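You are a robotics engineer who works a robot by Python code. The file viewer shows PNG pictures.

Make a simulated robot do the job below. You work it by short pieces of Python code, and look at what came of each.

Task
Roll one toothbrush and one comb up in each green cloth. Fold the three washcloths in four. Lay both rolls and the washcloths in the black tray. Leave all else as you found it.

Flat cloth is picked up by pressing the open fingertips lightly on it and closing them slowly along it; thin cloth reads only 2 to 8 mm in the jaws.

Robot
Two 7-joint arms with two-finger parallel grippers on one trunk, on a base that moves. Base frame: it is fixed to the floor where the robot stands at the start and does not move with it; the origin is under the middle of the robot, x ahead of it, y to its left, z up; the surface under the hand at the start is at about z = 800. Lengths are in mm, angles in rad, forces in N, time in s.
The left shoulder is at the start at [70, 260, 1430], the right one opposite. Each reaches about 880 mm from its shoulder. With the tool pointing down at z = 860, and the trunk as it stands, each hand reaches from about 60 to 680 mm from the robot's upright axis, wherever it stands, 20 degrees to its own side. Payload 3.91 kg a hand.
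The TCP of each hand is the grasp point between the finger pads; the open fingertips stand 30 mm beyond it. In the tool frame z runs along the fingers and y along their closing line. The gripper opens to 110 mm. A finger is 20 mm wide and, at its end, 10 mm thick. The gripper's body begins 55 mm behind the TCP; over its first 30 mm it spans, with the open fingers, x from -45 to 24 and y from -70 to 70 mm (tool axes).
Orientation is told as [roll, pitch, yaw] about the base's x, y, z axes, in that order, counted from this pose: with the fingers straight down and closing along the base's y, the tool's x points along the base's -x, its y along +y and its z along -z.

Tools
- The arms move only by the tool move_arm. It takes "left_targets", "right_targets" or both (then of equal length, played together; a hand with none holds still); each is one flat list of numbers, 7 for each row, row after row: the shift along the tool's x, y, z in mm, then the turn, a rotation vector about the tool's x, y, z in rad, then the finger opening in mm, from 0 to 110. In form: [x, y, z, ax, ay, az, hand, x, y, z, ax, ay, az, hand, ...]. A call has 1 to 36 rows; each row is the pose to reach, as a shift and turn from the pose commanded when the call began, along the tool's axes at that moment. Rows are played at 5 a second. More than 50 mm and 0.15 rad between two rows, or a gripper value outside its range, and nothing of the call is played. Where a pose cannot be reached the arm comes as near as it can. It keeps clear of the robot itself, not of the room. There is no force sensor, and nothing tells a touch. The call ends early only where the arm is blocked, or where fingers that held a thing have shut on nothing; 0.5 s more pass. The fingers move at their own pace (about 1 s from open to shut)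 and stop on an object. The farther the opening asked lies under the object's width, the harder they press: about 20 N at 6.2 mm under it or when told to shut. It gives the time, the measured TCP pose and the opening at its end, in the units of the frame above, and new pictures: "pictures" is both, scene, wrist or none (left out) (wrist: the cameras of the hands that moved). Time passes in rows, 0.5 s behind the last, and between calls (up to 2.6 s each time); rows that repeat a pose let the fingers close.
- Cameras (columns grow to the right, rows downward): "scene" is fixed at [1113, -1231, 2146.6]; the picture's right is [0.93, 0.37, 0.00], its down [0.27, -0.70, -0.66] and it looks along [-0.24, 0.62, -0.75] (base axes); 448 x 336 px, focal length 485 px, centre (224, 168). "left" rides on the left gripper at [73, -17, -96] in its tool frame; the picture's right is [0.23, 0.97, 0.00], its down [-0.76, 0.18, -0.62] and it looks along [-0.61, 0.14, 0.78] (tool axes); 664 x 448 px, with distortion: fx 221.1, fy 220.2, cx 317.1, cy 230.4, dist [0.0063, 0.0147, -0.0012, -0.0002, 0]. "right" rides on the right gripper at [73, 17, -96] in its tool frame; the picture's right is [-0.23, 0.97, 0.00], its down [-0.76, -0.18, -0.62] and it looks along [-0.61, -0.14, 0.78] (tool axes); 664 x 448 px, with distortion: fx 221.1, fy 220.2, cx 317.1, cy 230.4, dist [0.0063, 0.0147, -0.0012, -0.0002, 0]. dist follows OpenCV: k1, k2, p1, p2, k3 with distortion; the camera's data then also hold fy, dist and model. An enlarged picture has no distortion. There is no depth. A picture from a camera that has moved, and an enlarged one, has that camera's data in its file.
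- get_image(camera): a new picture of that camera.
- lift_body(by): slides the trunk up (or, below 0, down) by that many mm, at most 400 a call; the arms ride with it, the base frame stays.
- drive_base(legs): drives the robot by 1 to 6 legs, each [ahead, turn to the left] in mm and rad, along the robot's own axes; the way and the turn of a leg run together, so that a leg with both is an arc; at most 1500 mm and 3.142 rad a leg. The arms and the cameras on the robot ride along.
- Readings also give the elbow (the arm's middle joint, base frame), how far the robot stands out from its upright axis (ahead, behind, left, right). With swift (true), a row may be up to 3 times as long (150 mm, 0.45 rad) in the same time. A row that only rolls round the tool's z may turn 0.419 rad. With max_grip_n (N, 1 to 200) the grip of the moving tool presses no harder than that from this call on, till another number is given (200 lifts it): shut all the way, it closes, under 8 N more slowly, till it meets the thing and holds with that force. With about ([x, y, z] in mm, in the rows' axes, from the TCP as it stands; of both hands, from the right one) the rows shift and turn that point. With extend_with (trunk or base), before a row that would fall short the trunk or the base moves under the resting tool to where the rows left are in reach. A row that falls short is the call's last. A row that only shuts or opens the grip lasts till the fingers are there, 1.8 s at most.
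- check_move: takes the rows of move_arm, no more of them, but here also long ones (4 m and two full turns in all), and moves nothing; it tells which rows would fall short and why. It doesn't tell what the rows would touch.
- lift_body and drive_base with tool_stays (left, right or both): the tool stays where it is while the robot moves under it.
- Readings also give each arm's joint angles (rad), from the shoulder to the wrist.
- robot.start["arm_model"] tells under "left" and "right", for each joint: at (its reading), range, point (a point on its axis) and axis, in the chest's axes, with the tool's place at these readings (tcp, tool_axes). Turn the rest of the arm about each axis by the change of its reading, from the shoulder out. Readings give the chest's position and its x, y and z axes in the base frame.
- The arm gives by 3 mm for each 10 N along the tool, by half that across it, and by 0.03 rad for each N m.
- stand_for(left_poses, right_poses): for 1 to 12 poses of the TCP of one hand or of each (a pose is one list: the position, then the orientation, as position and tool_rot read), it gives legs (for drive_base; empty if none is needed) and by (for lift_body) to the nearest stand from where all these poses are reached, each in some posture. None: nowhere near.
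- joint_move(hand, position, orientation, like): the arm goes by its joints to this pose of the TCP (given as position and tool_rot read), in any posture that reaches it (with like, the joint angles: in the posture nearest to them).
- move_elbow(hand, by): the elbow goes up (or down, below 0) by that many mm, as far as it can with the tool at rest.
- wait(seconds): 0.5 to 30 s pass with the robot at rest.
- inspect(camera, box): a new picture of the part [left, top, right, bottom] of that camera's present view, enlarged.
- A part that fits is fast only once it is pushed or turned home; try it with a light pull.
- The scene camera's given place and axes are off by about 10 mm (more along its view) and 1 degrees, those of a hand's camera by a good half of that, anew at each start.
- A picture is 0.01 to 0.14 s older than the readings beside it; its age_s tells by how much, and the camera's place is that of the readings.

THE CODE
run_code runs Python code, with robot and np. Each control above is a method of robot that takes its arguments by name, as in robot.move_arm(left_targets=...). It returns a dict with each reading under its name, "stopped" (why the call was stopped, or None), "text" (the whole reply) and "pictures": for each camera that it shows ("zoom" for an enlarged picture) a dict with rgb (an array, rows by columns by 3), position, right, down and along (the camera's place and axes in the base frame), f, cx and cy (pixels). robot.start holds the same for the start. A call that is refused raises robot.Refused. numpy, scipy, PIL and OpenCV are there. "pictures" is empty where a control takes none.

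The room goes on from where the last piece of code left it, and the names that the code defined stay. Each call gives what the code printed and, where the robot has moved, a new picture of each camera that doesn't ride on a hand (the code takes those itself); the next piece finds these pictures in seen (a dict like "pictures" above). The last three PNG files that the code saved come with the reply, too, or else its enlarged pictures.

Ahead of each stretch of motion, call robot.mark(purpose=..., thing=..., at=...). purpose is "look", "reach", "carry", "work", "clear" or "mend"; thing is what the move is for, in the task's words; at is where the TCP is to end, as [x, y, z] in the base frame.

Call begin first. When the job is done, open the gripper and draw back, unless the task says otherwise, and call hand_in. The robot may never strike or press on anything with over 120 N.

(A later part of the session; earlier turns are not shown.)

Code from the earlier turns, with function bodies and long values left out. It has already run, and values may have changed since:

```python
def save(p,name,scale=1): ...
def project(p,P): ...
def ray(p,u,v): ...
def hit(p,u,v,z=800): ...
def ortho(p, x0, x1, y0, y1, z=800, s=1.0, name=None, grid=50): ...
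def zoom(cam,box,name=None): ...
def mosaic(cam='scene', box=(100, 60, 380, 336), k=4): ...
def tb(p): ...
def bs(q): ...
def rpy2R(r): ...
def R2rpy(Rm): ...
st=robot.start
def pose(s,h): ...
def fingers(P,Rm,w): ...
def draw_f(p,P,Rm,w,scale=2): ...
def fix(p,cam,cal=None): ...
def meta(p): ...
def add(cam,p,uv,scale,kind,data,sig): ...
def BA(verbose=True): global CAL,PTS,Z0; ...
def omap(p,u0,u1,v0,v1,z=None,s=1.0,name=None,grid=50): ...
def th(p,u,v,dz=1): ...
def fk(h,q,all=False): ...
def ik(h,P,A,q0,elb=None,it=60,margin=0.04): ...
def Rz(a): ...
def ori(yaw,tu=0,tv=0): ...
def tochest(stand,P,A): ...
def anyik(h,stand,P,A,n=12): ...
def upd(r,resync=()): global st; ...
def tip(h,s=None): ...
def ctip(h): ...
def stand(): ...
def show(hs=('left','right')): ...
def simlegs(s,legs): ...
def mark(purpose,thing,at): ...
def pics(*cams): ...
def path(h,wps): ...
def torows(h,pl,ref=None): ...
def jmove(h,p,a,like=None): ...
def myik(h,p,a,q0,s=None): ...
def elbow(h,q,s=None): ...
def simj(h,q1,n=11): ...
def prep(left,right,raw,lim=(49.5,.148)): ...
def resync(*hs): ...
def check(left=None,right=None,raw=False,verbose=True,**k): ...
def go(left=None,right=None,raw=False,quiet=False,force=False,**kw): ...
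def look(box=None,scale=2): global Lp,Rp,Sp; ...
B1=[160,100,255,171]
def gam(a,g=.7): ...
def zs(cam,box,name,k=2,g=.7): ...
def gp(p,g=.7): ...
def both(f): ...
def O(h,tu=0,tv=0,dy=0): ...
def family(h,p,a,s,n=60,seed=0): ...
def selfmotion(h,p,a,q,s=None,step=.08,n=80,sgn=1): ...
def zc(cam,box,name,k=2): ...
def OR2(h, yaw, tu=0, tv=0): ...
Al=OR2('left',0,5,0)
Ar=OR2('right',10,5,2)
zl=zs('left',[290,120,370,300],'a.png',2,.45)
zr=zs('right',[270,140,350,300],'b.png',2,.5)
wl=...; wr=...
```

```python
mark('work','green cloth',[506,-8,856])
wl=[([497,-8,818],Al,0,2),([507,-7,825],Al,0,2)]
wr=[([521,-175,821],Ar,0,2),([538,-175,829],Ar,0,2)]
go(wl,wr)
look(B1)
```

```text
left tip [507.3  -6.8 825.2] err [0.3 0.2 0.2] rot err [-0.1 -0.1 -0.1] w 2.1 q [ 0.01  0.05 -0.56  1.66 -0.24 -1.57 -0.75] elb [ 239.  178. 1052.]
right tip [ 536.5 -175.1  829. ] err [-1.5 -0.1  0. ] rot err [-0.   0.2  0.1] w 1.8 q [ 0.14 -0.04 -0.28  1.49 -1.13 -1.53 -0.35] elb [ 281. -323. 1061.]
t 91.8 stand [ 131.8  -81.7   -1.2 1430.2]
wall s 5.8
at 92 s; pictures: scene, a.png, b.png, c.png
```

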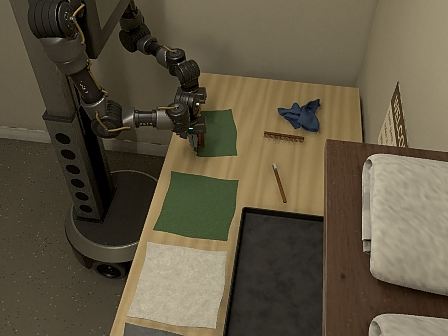

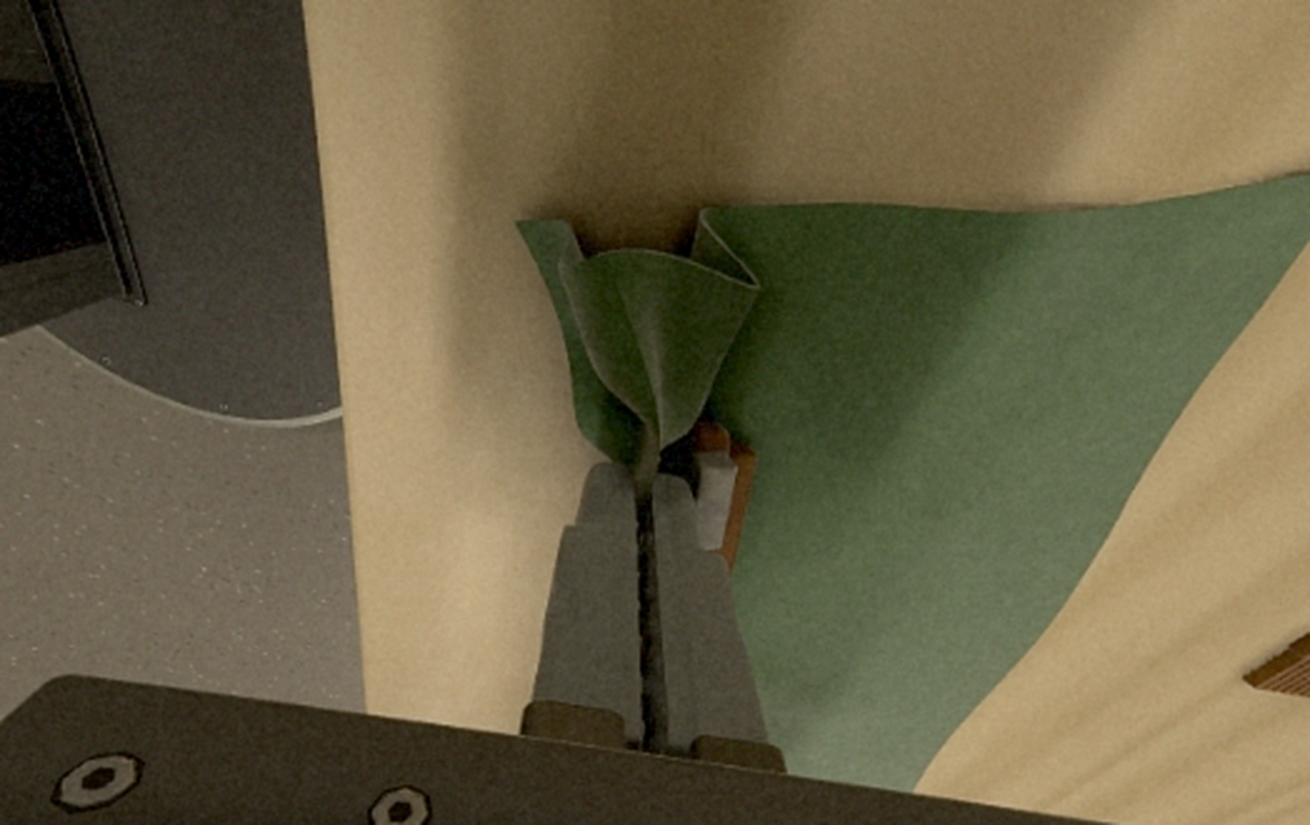

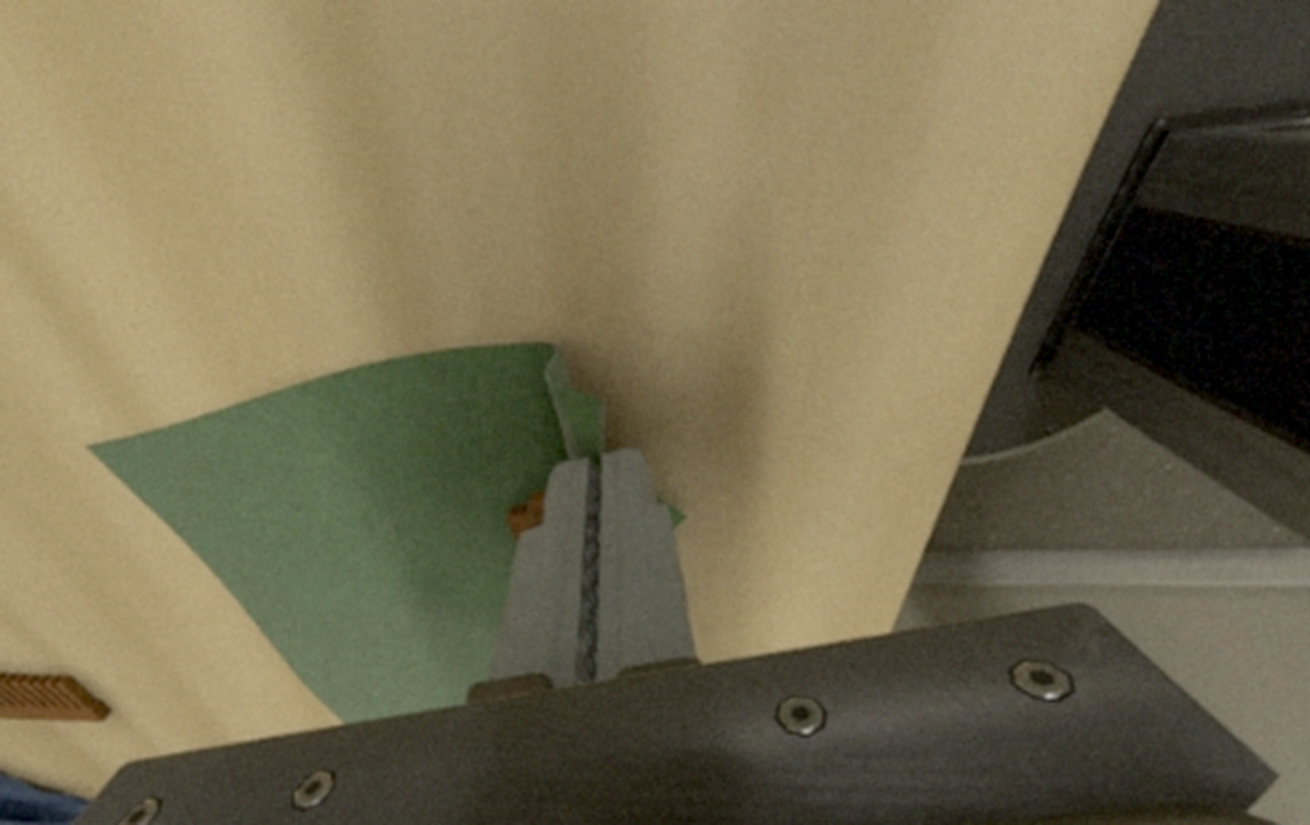

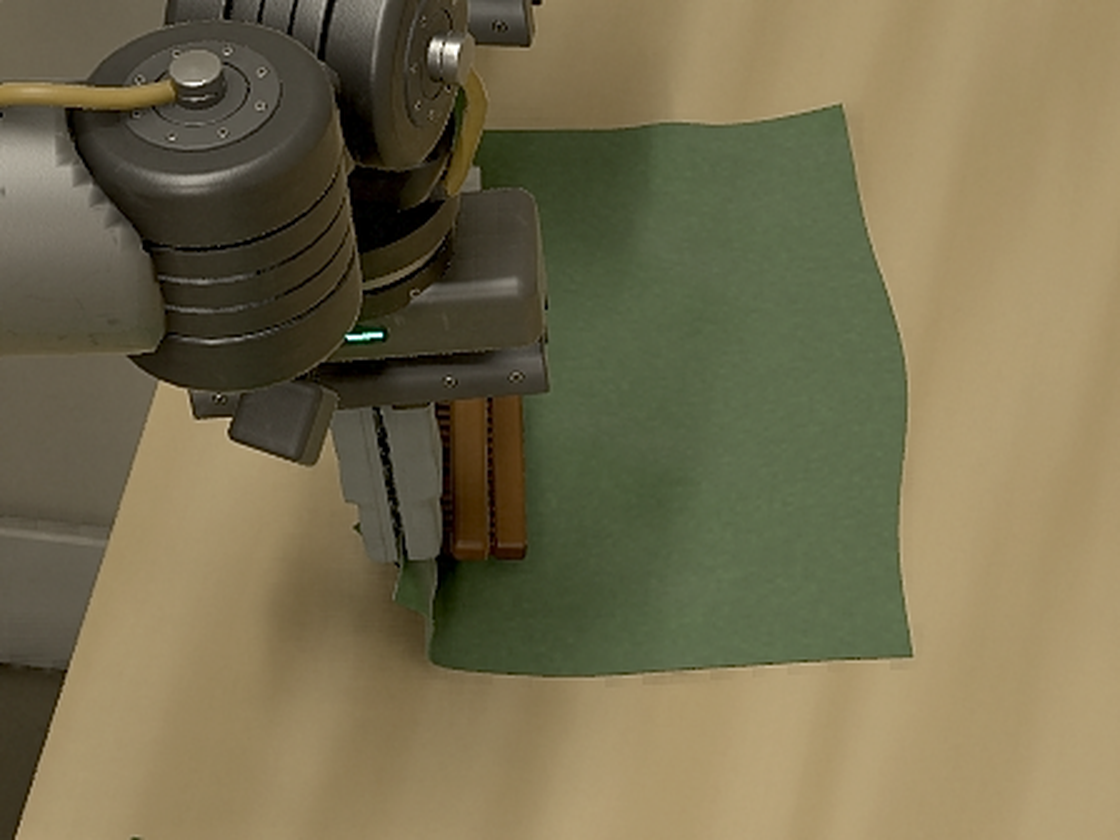

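```python
mark('mend','green cloth',[460,0,880])
wl=[([507,-7,825],Al,14,1),([507,-7,825],Al,16,1),([503,-5,848],O('left',8),22,2),([478,0,858],O('left',22),26,3)]
wr=[([538,-175,829],Ar,14,1),([538,-175,829],Ar,16,1),([534,-175,850],OR2('right',8,8),22,2),([500,-170,858],O('right',22),26,3)]
go(wl,wr)
look(B1)
```

```text
left tip [477.9   0.2 857.9] err [-0.1  0.2 -0.1] rot err [ 0.2 -0.1  0.1] w 26.0 q [ 0.29  0.41 -1.31  1.92 -0.08 -1.5  -0.14] elb [ 319.  299. 1089.]
right tip [ 499.  -169.7  857.7] err [-1.   0.3 -0.3] rot err [0.1 0.1 0.1] w 24.7 q [ 0.29  0.34 -1.08  1.83 -0.74 -1.45  0.25] elb [ 312. -445. 1084.]
t 94.7 stand [ 130.9  -81.8   -1.2 1430.2]
wall s 12.3
at 95 s; pictures: scene, a.png, b.png, c.png
```

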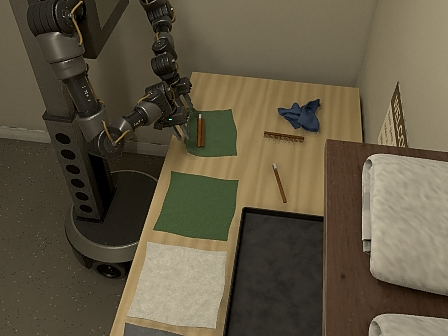

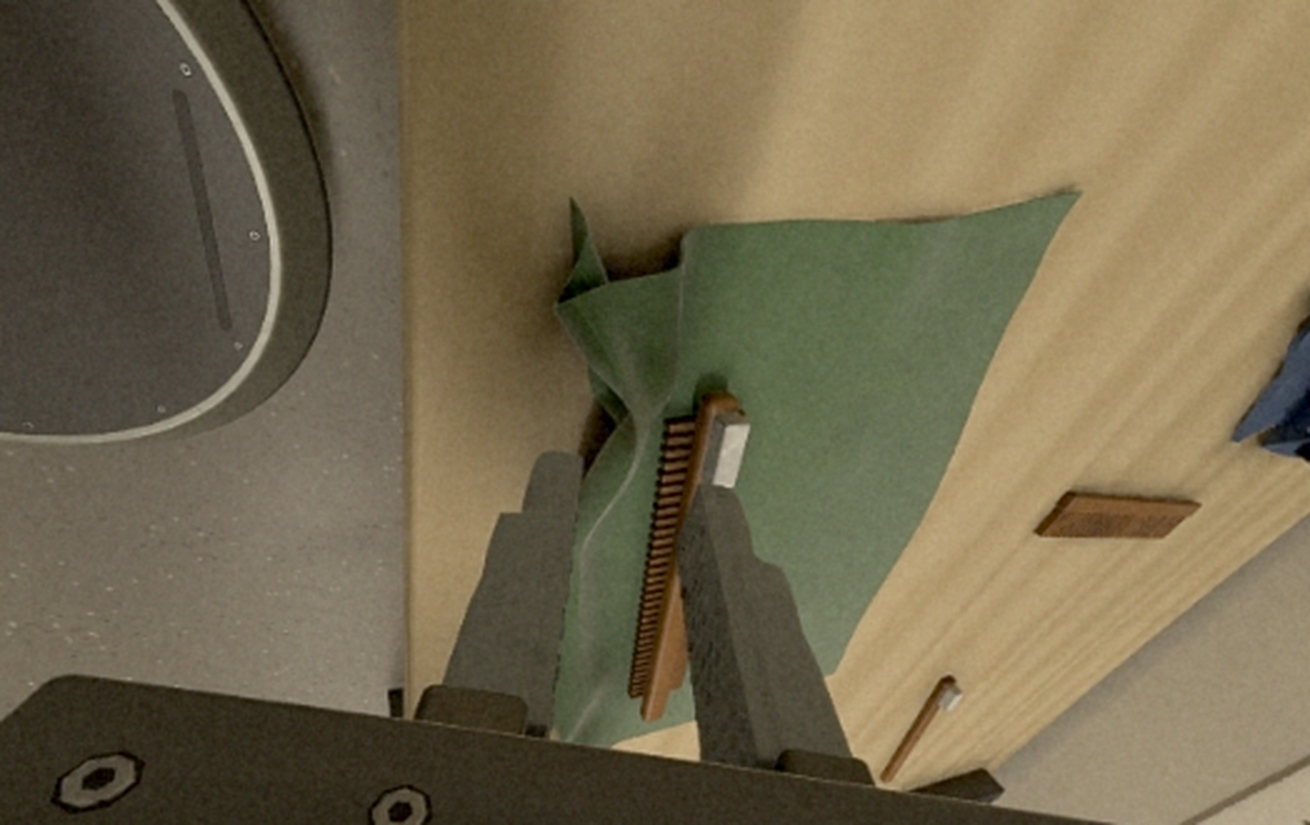

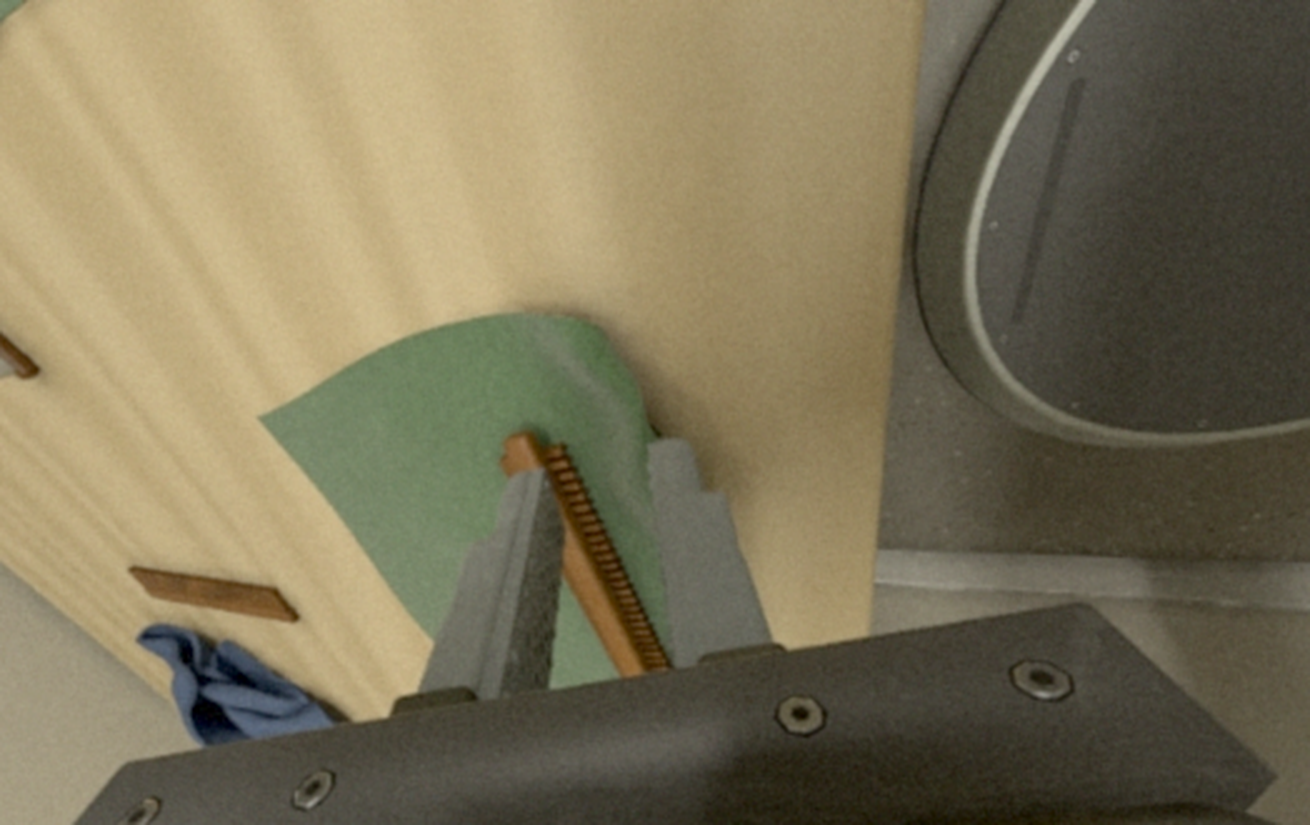

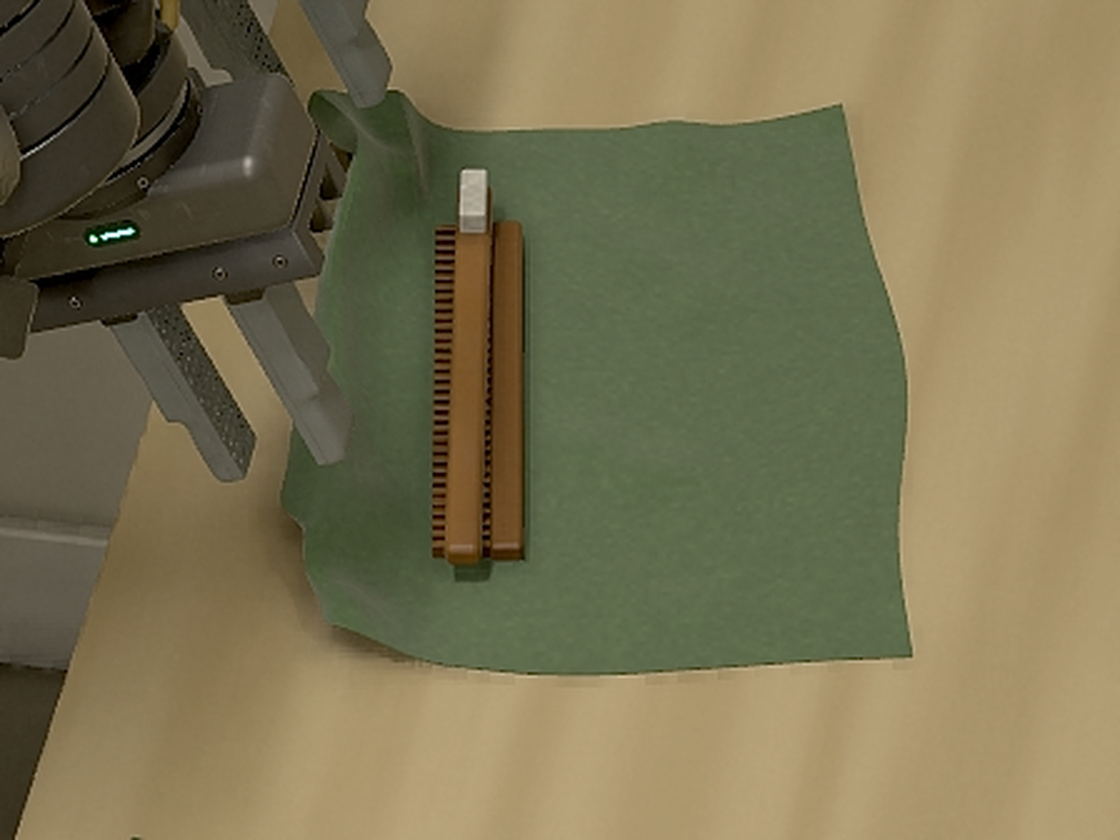

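```python
omap(gp(fix(Sp,'scene')),430,730,-240,100,z=809,s=3.5,name='a.png',grid=10)
omap(gp(fix(Lp,'left')),430,730,-240,100,z=809,s=3.5,name='b.png',grid=10)
omap(gp(fix(Rp,'right')),430,730,-240,100,z=809,s=3.5,name='c.png',grid=10)
for p,h,px in ((Lp,'left',[(402,20),(408,600)]),(Rp,'right',[(925,20),(872,600)])):
    print([tb(hit(fix(p,h),x/2.5+70,y/2.5,799.5)) for x,y in px])
```

```text
[array([432.38,  75.21, 799.5 ]), array([432.08, -76.85, 799.5 ])]
[array([ 433.53, -239.77,  799.5 ]), array([434.76, -84.57, 799.5 ])]
at 95 s; pictures: a.png, b.png, c.png
```

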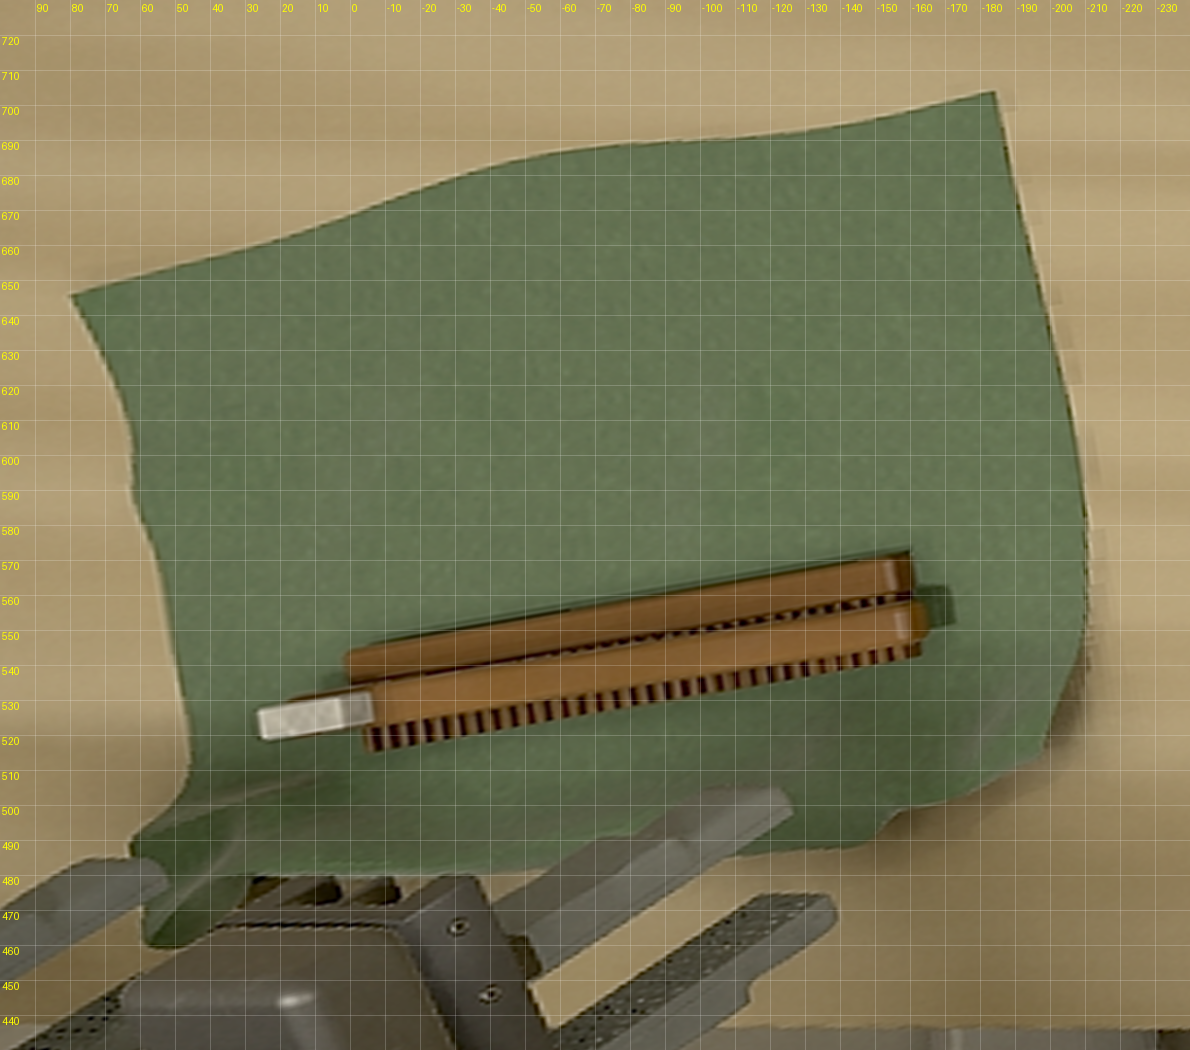

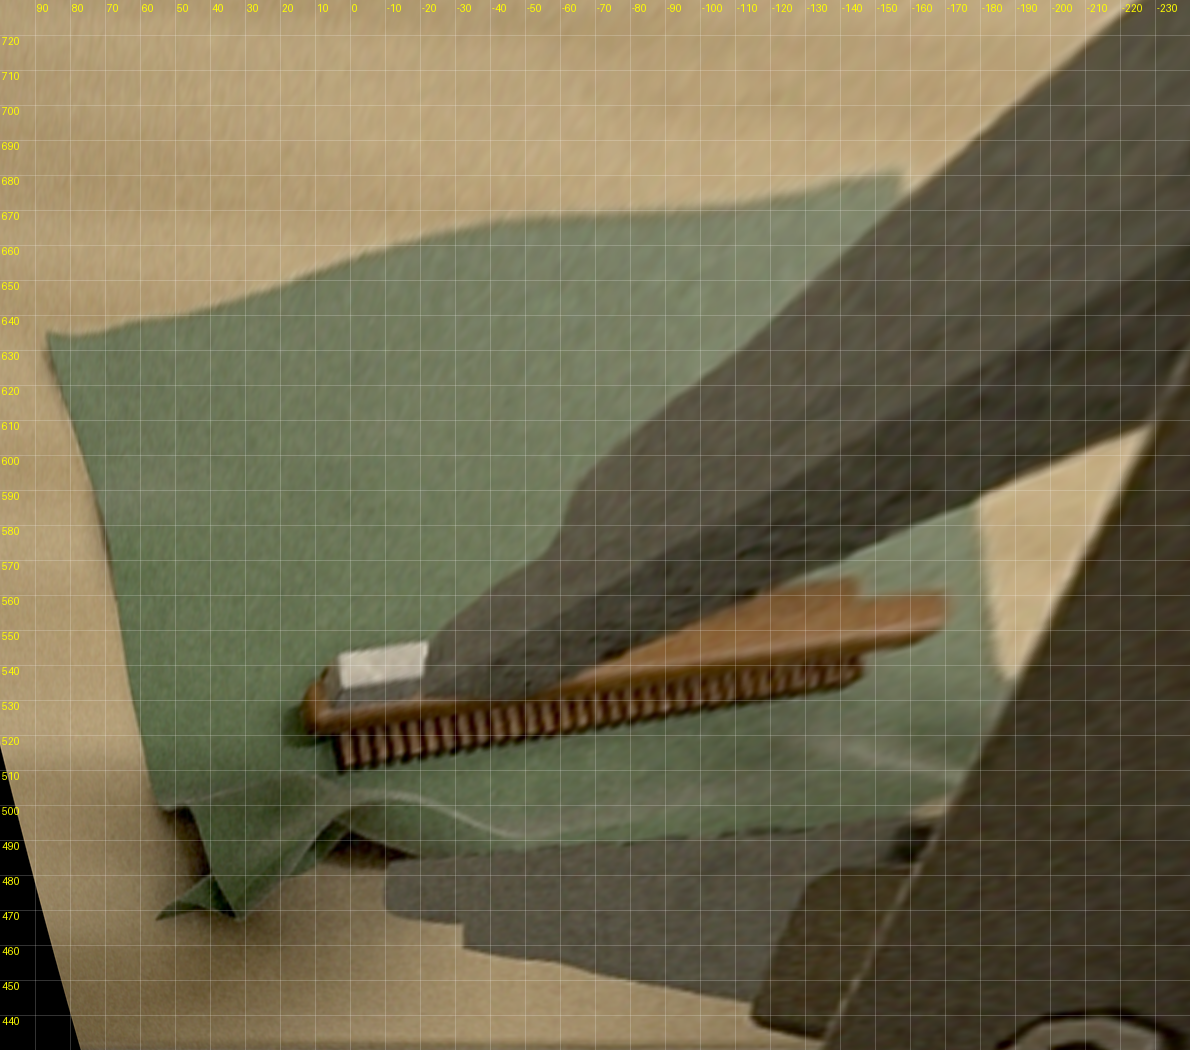

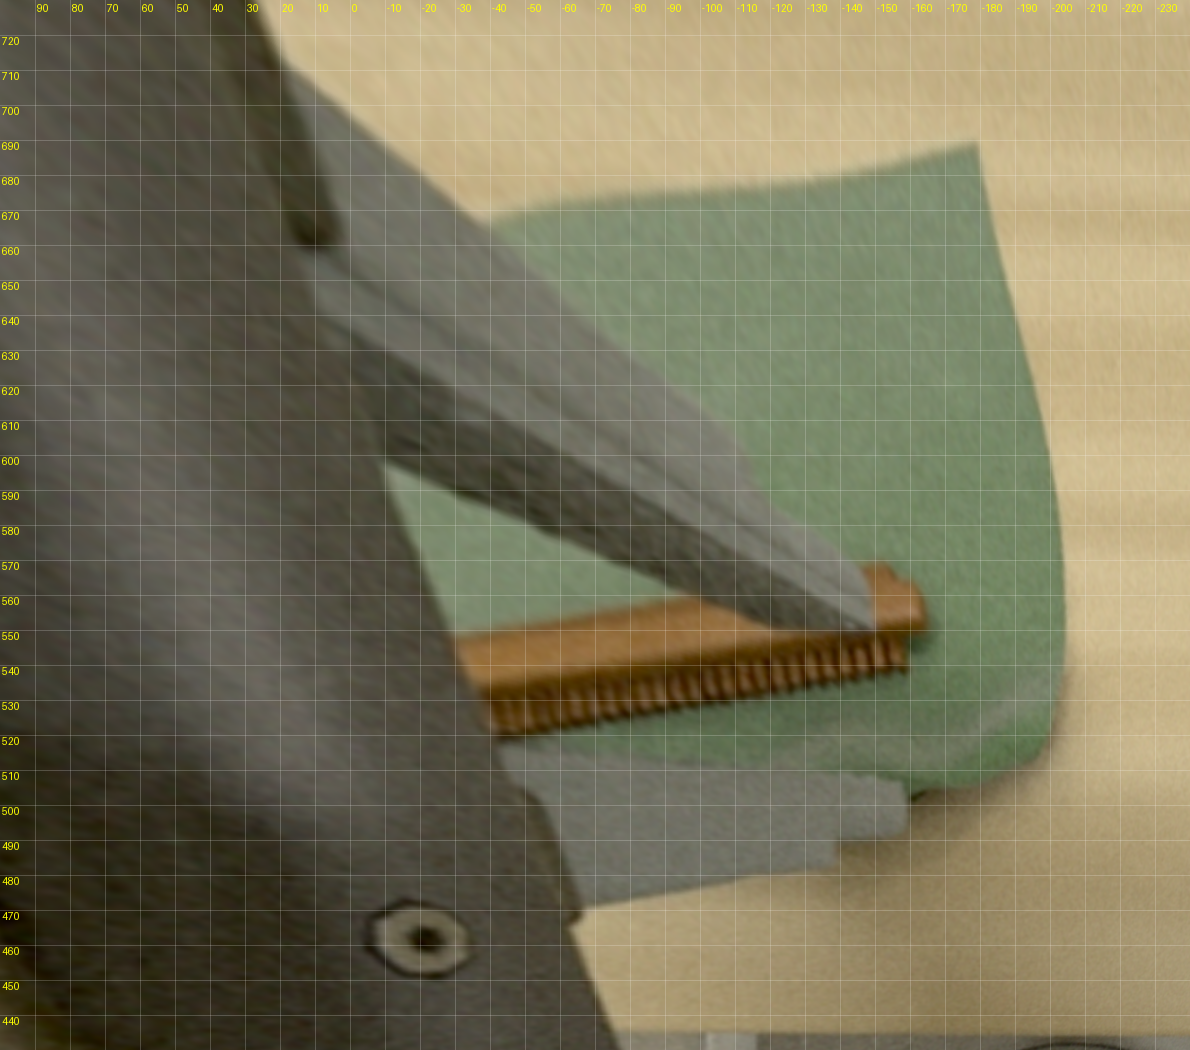

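```python
def along(c,yaw,d,z): 
    a=np.radians(yaw); return [c[0]-d*np.sin(a),c[1]+d*np.cos(a),z]
mark('mend','green cloth',[460,-25,831])
tu=-3
def seq(h,s): 
    c0=(543,-79);y0=10.3;c1=(460,-80);y1=-1
    return [(along(c0,y0,57*s,838),OR2(h,y0,3),42,4),(along(c0,y0,57*s,808),OR2(h,y0,tu),42,3),(along(c0,y0,57*s,801.2),OR2(h,y0,tu),42,2),(along(c0,y0,57*s,801.2),OR2(h,y0,tu),42,1),(along(c1,y1,57*s,801.2),OR2(h,y1,tu),42,8)]
wl,wr=both(seq); check(wl,wr)
```

```text
18 rows: every row is in reach
at 95 s; pictures: scene
```

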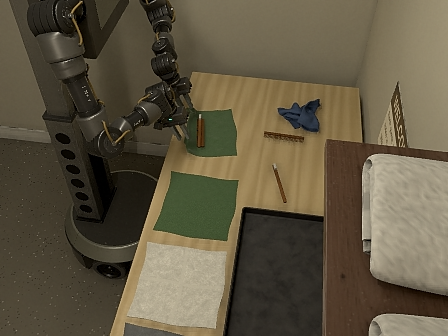

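```python
go(wl,wr)
B1w=[140,100,235,171]
look(B1w)
```

```text
left tip [461.1 -22.5 802.3] err [0.1 0.5 1.1] rot err [-0.  -0.4  0.2] w 42.1 q [-0.04 -0.02 -0.51  1.6  -0.29 -1.61 -0.76] elb [ 220.  153. 1052.]
right tip [ 458.9 -136.5  802.5] err [-0.1  0.5  1.3] rot err [-0.  -0.4  0.2] w 41.6 q [ 0.05 -0.08 -0.41  1.47 -1.02 -1.61 -0.14] elb [ 244. -303. 1056.]
t 98.8 stand [ 131.   -81.9   -1.2 1430.3]
wall s 16.3
at 99 s; pictures: scene, a.png, b.png, c.png
```

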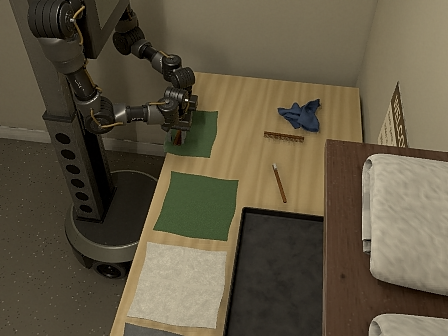

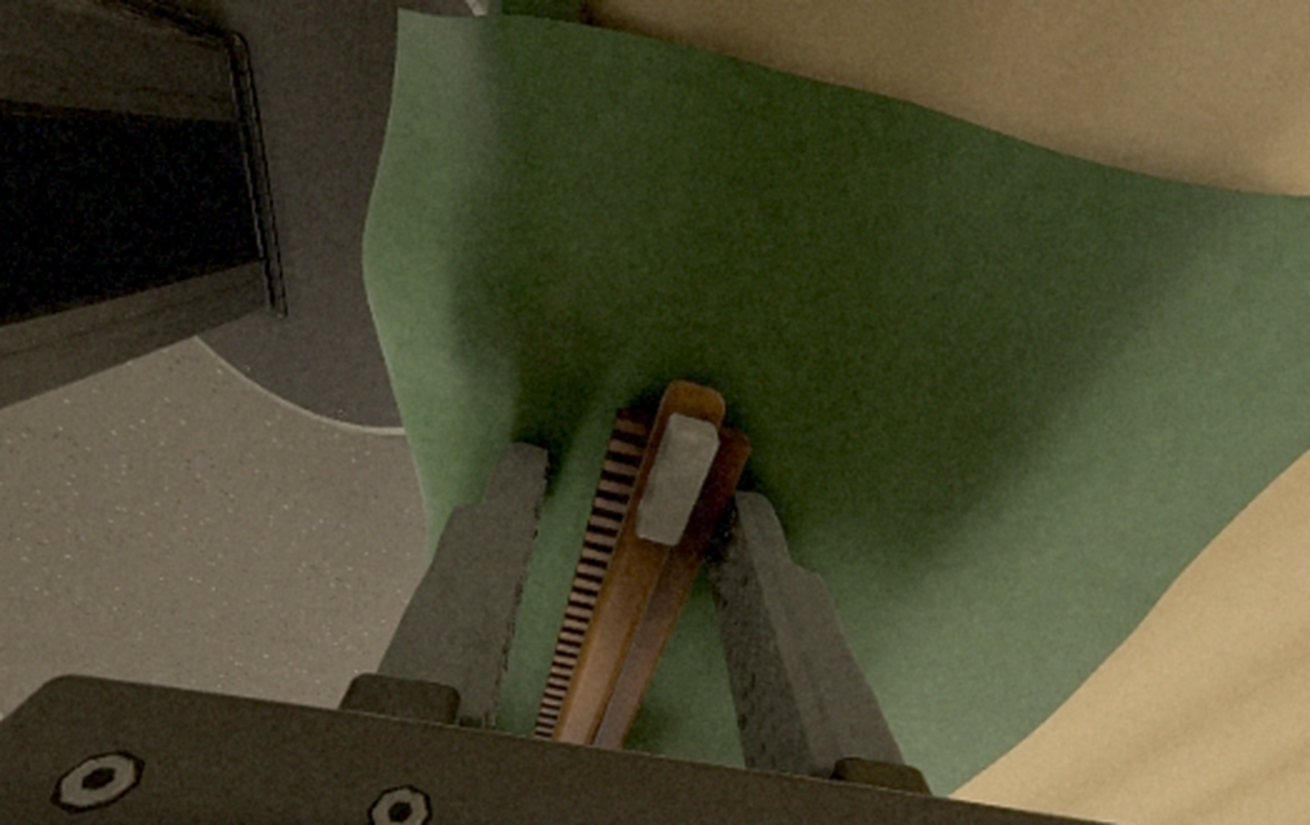

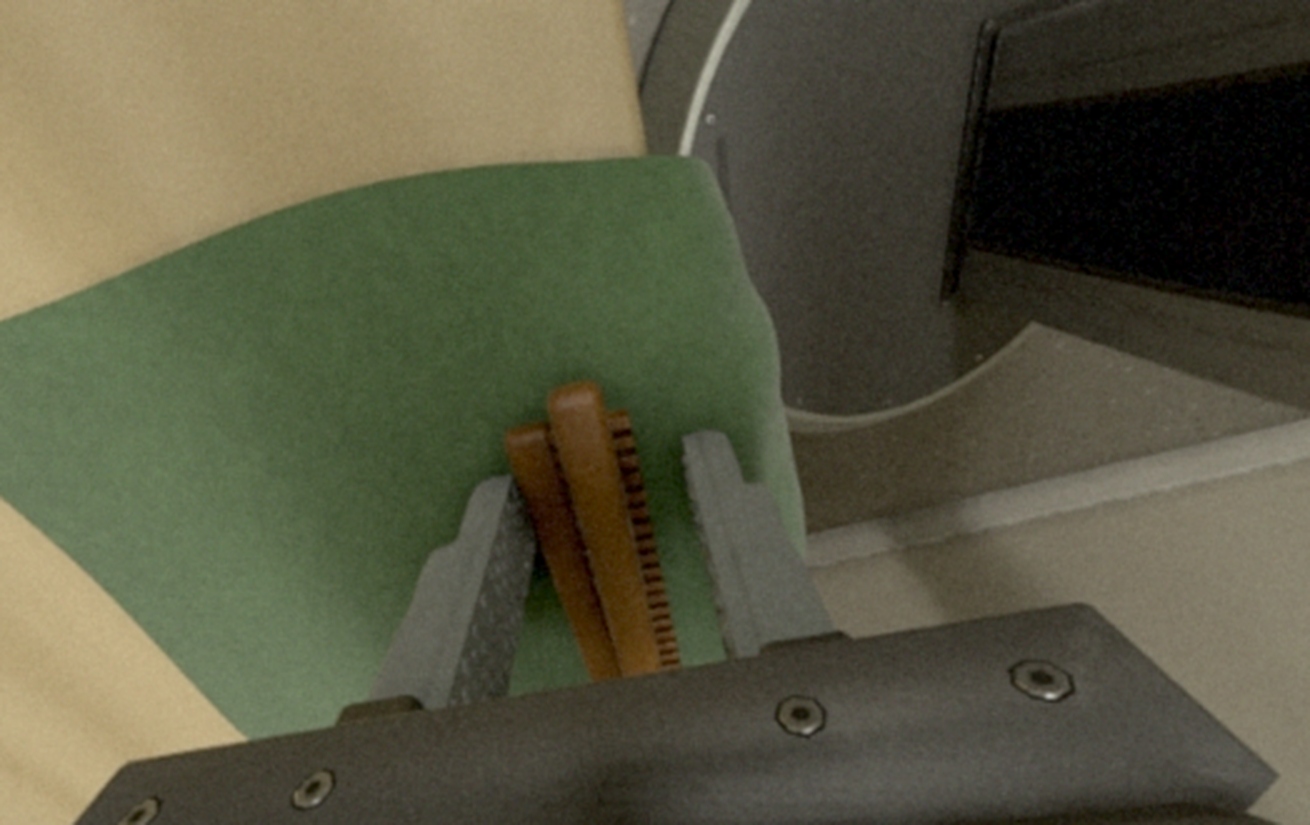

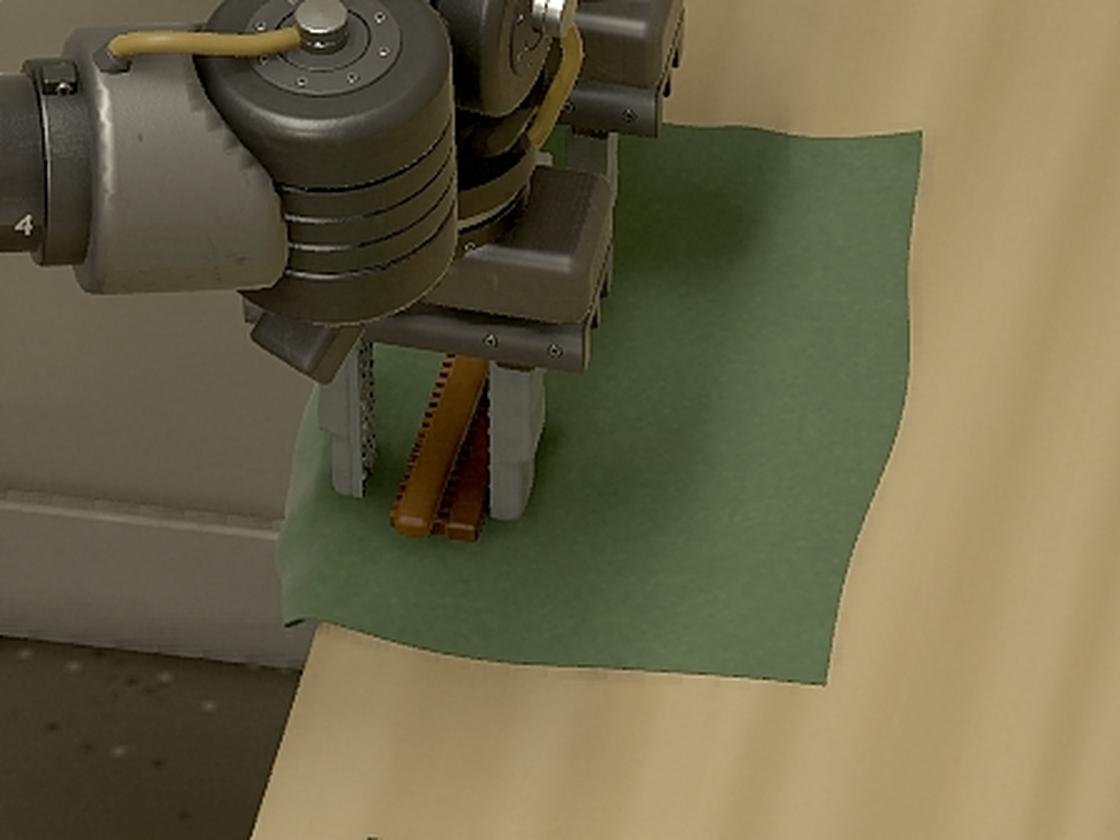

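```python
zs('left',[170,0,400,220],'a.png',2,.6); zs('right',[280,30,440,240],'b.png',2,.6); zs('scene',[155,135,185,165],'c.png',2.5,.6);
```

```text
at 99 s; pictures: a.png, b.png, c.png
```

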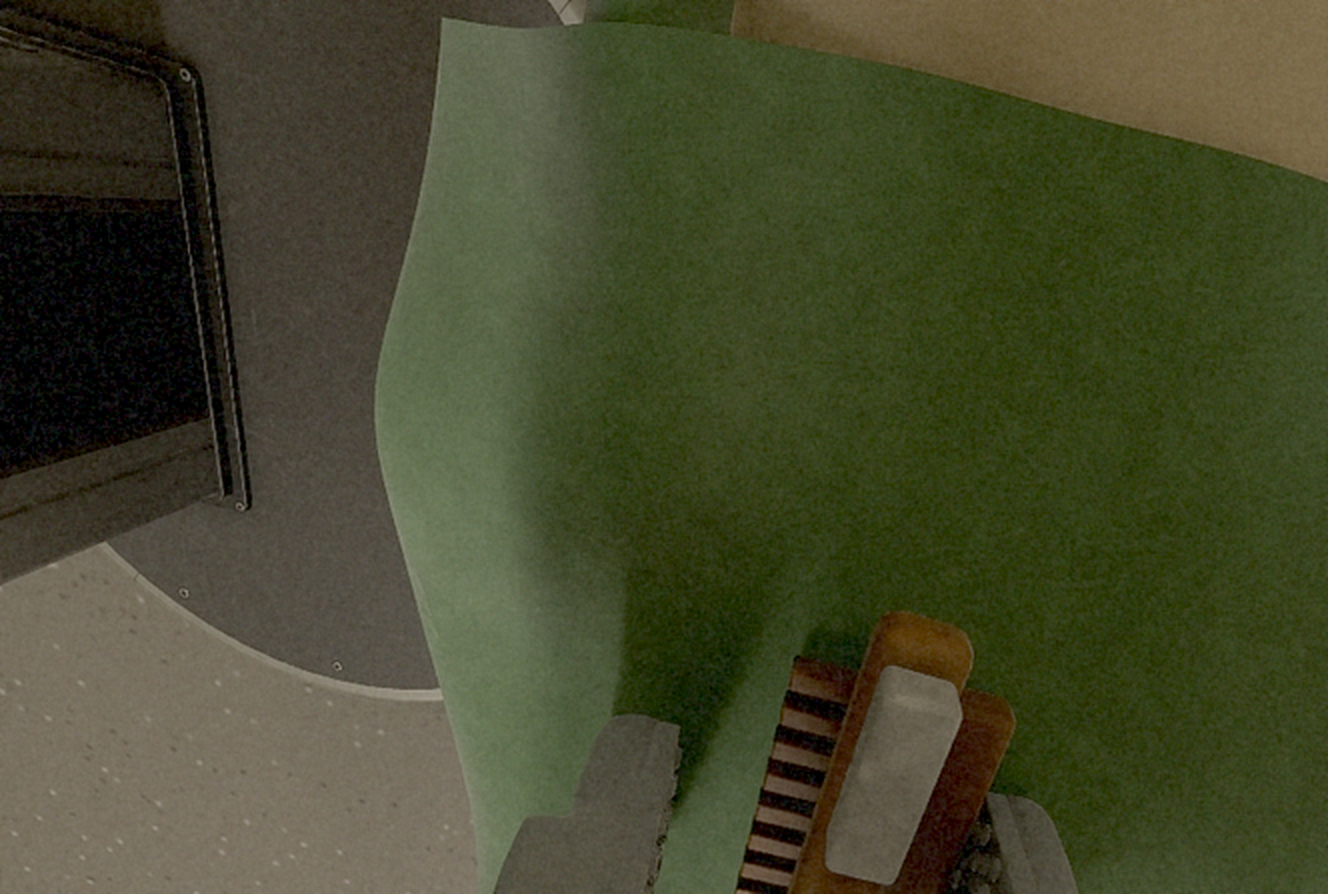

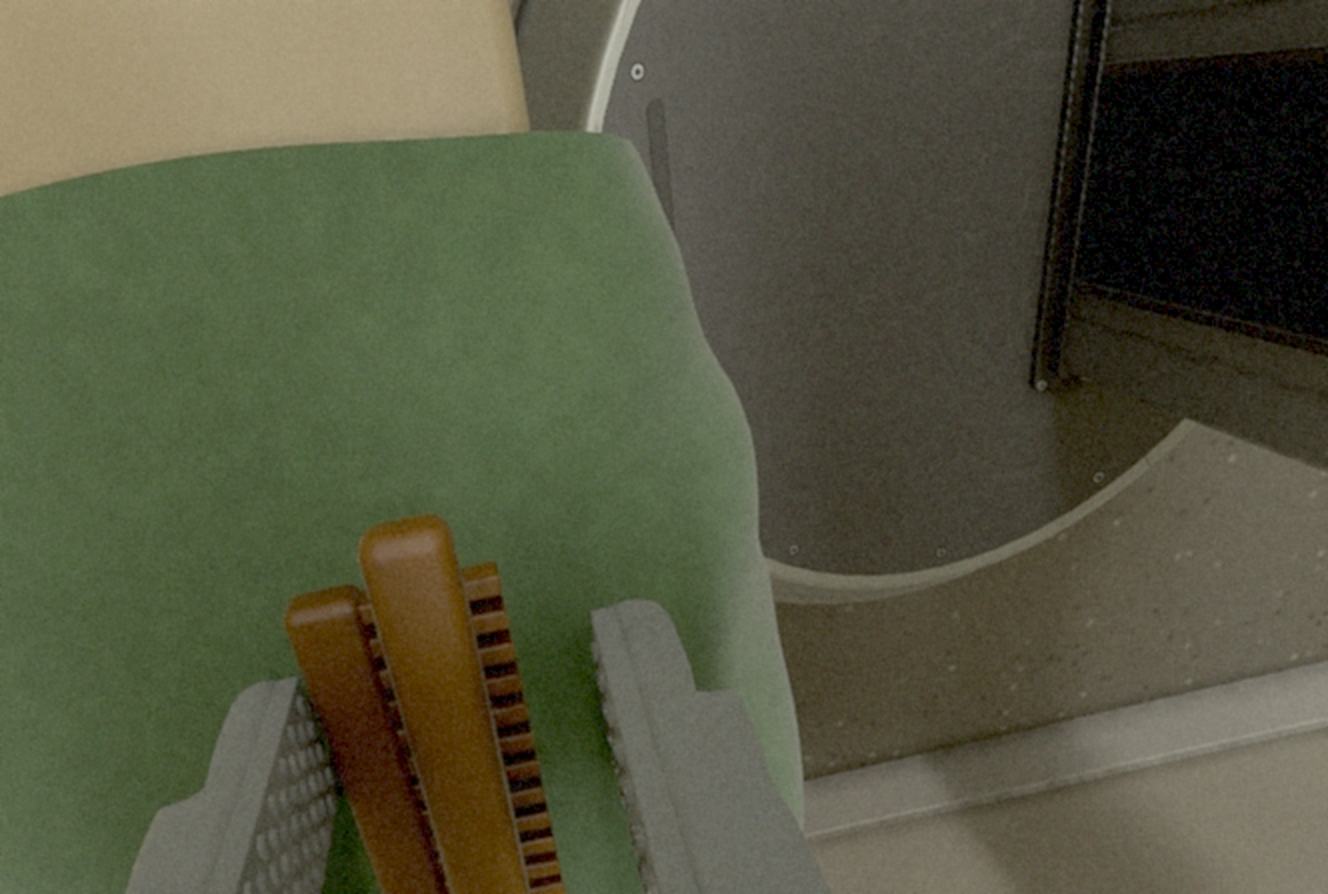

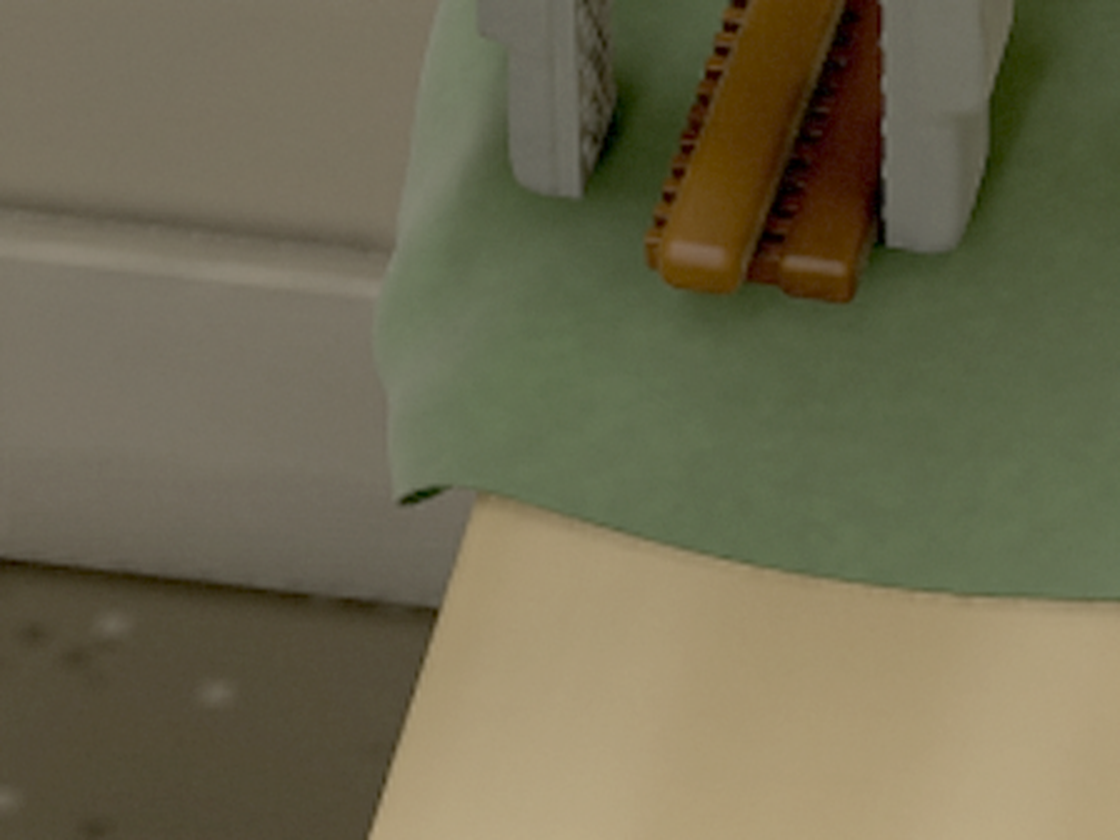

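```python
mark('mend','green cloth',[440,-137,831])
wl=[([452,-23,801.2],OR2('left',-6,tu),42,4)]
wr=[([439,-137,801.2],OR2('right',-6,tu),42,4)]
go(wl,wr)
look(B1w); zs('scene',[152,132,188,168],'c.png',2.5,.6);
```

```text
left tip [452.3 -23.1 802.3] err [ 0.3 -0.1  1.1] rot err [-0.  -0.3  0.2] w 42.1 q [-0.05 -0.01 -0.52  1.61 -0.33 -1.62 -0.8 ] elb [ 215.  157. 1051.]
right tip [ 439.5 -136.8  802.4] err [0.5 0.2 1.2] rot err [ 0.1 -0.4  0.1] w 42.1 q [-0.   -0.06 -0.43  1.53 -0.99 -1.61 -0.08] elb [ 224. -308. 1053.]
t 100.4 stand [ 131.1  -81.7   -1.2 1430.3]
wall s 6.3
at 102 s; pictures: scene, a.png, b.png, c.png
```

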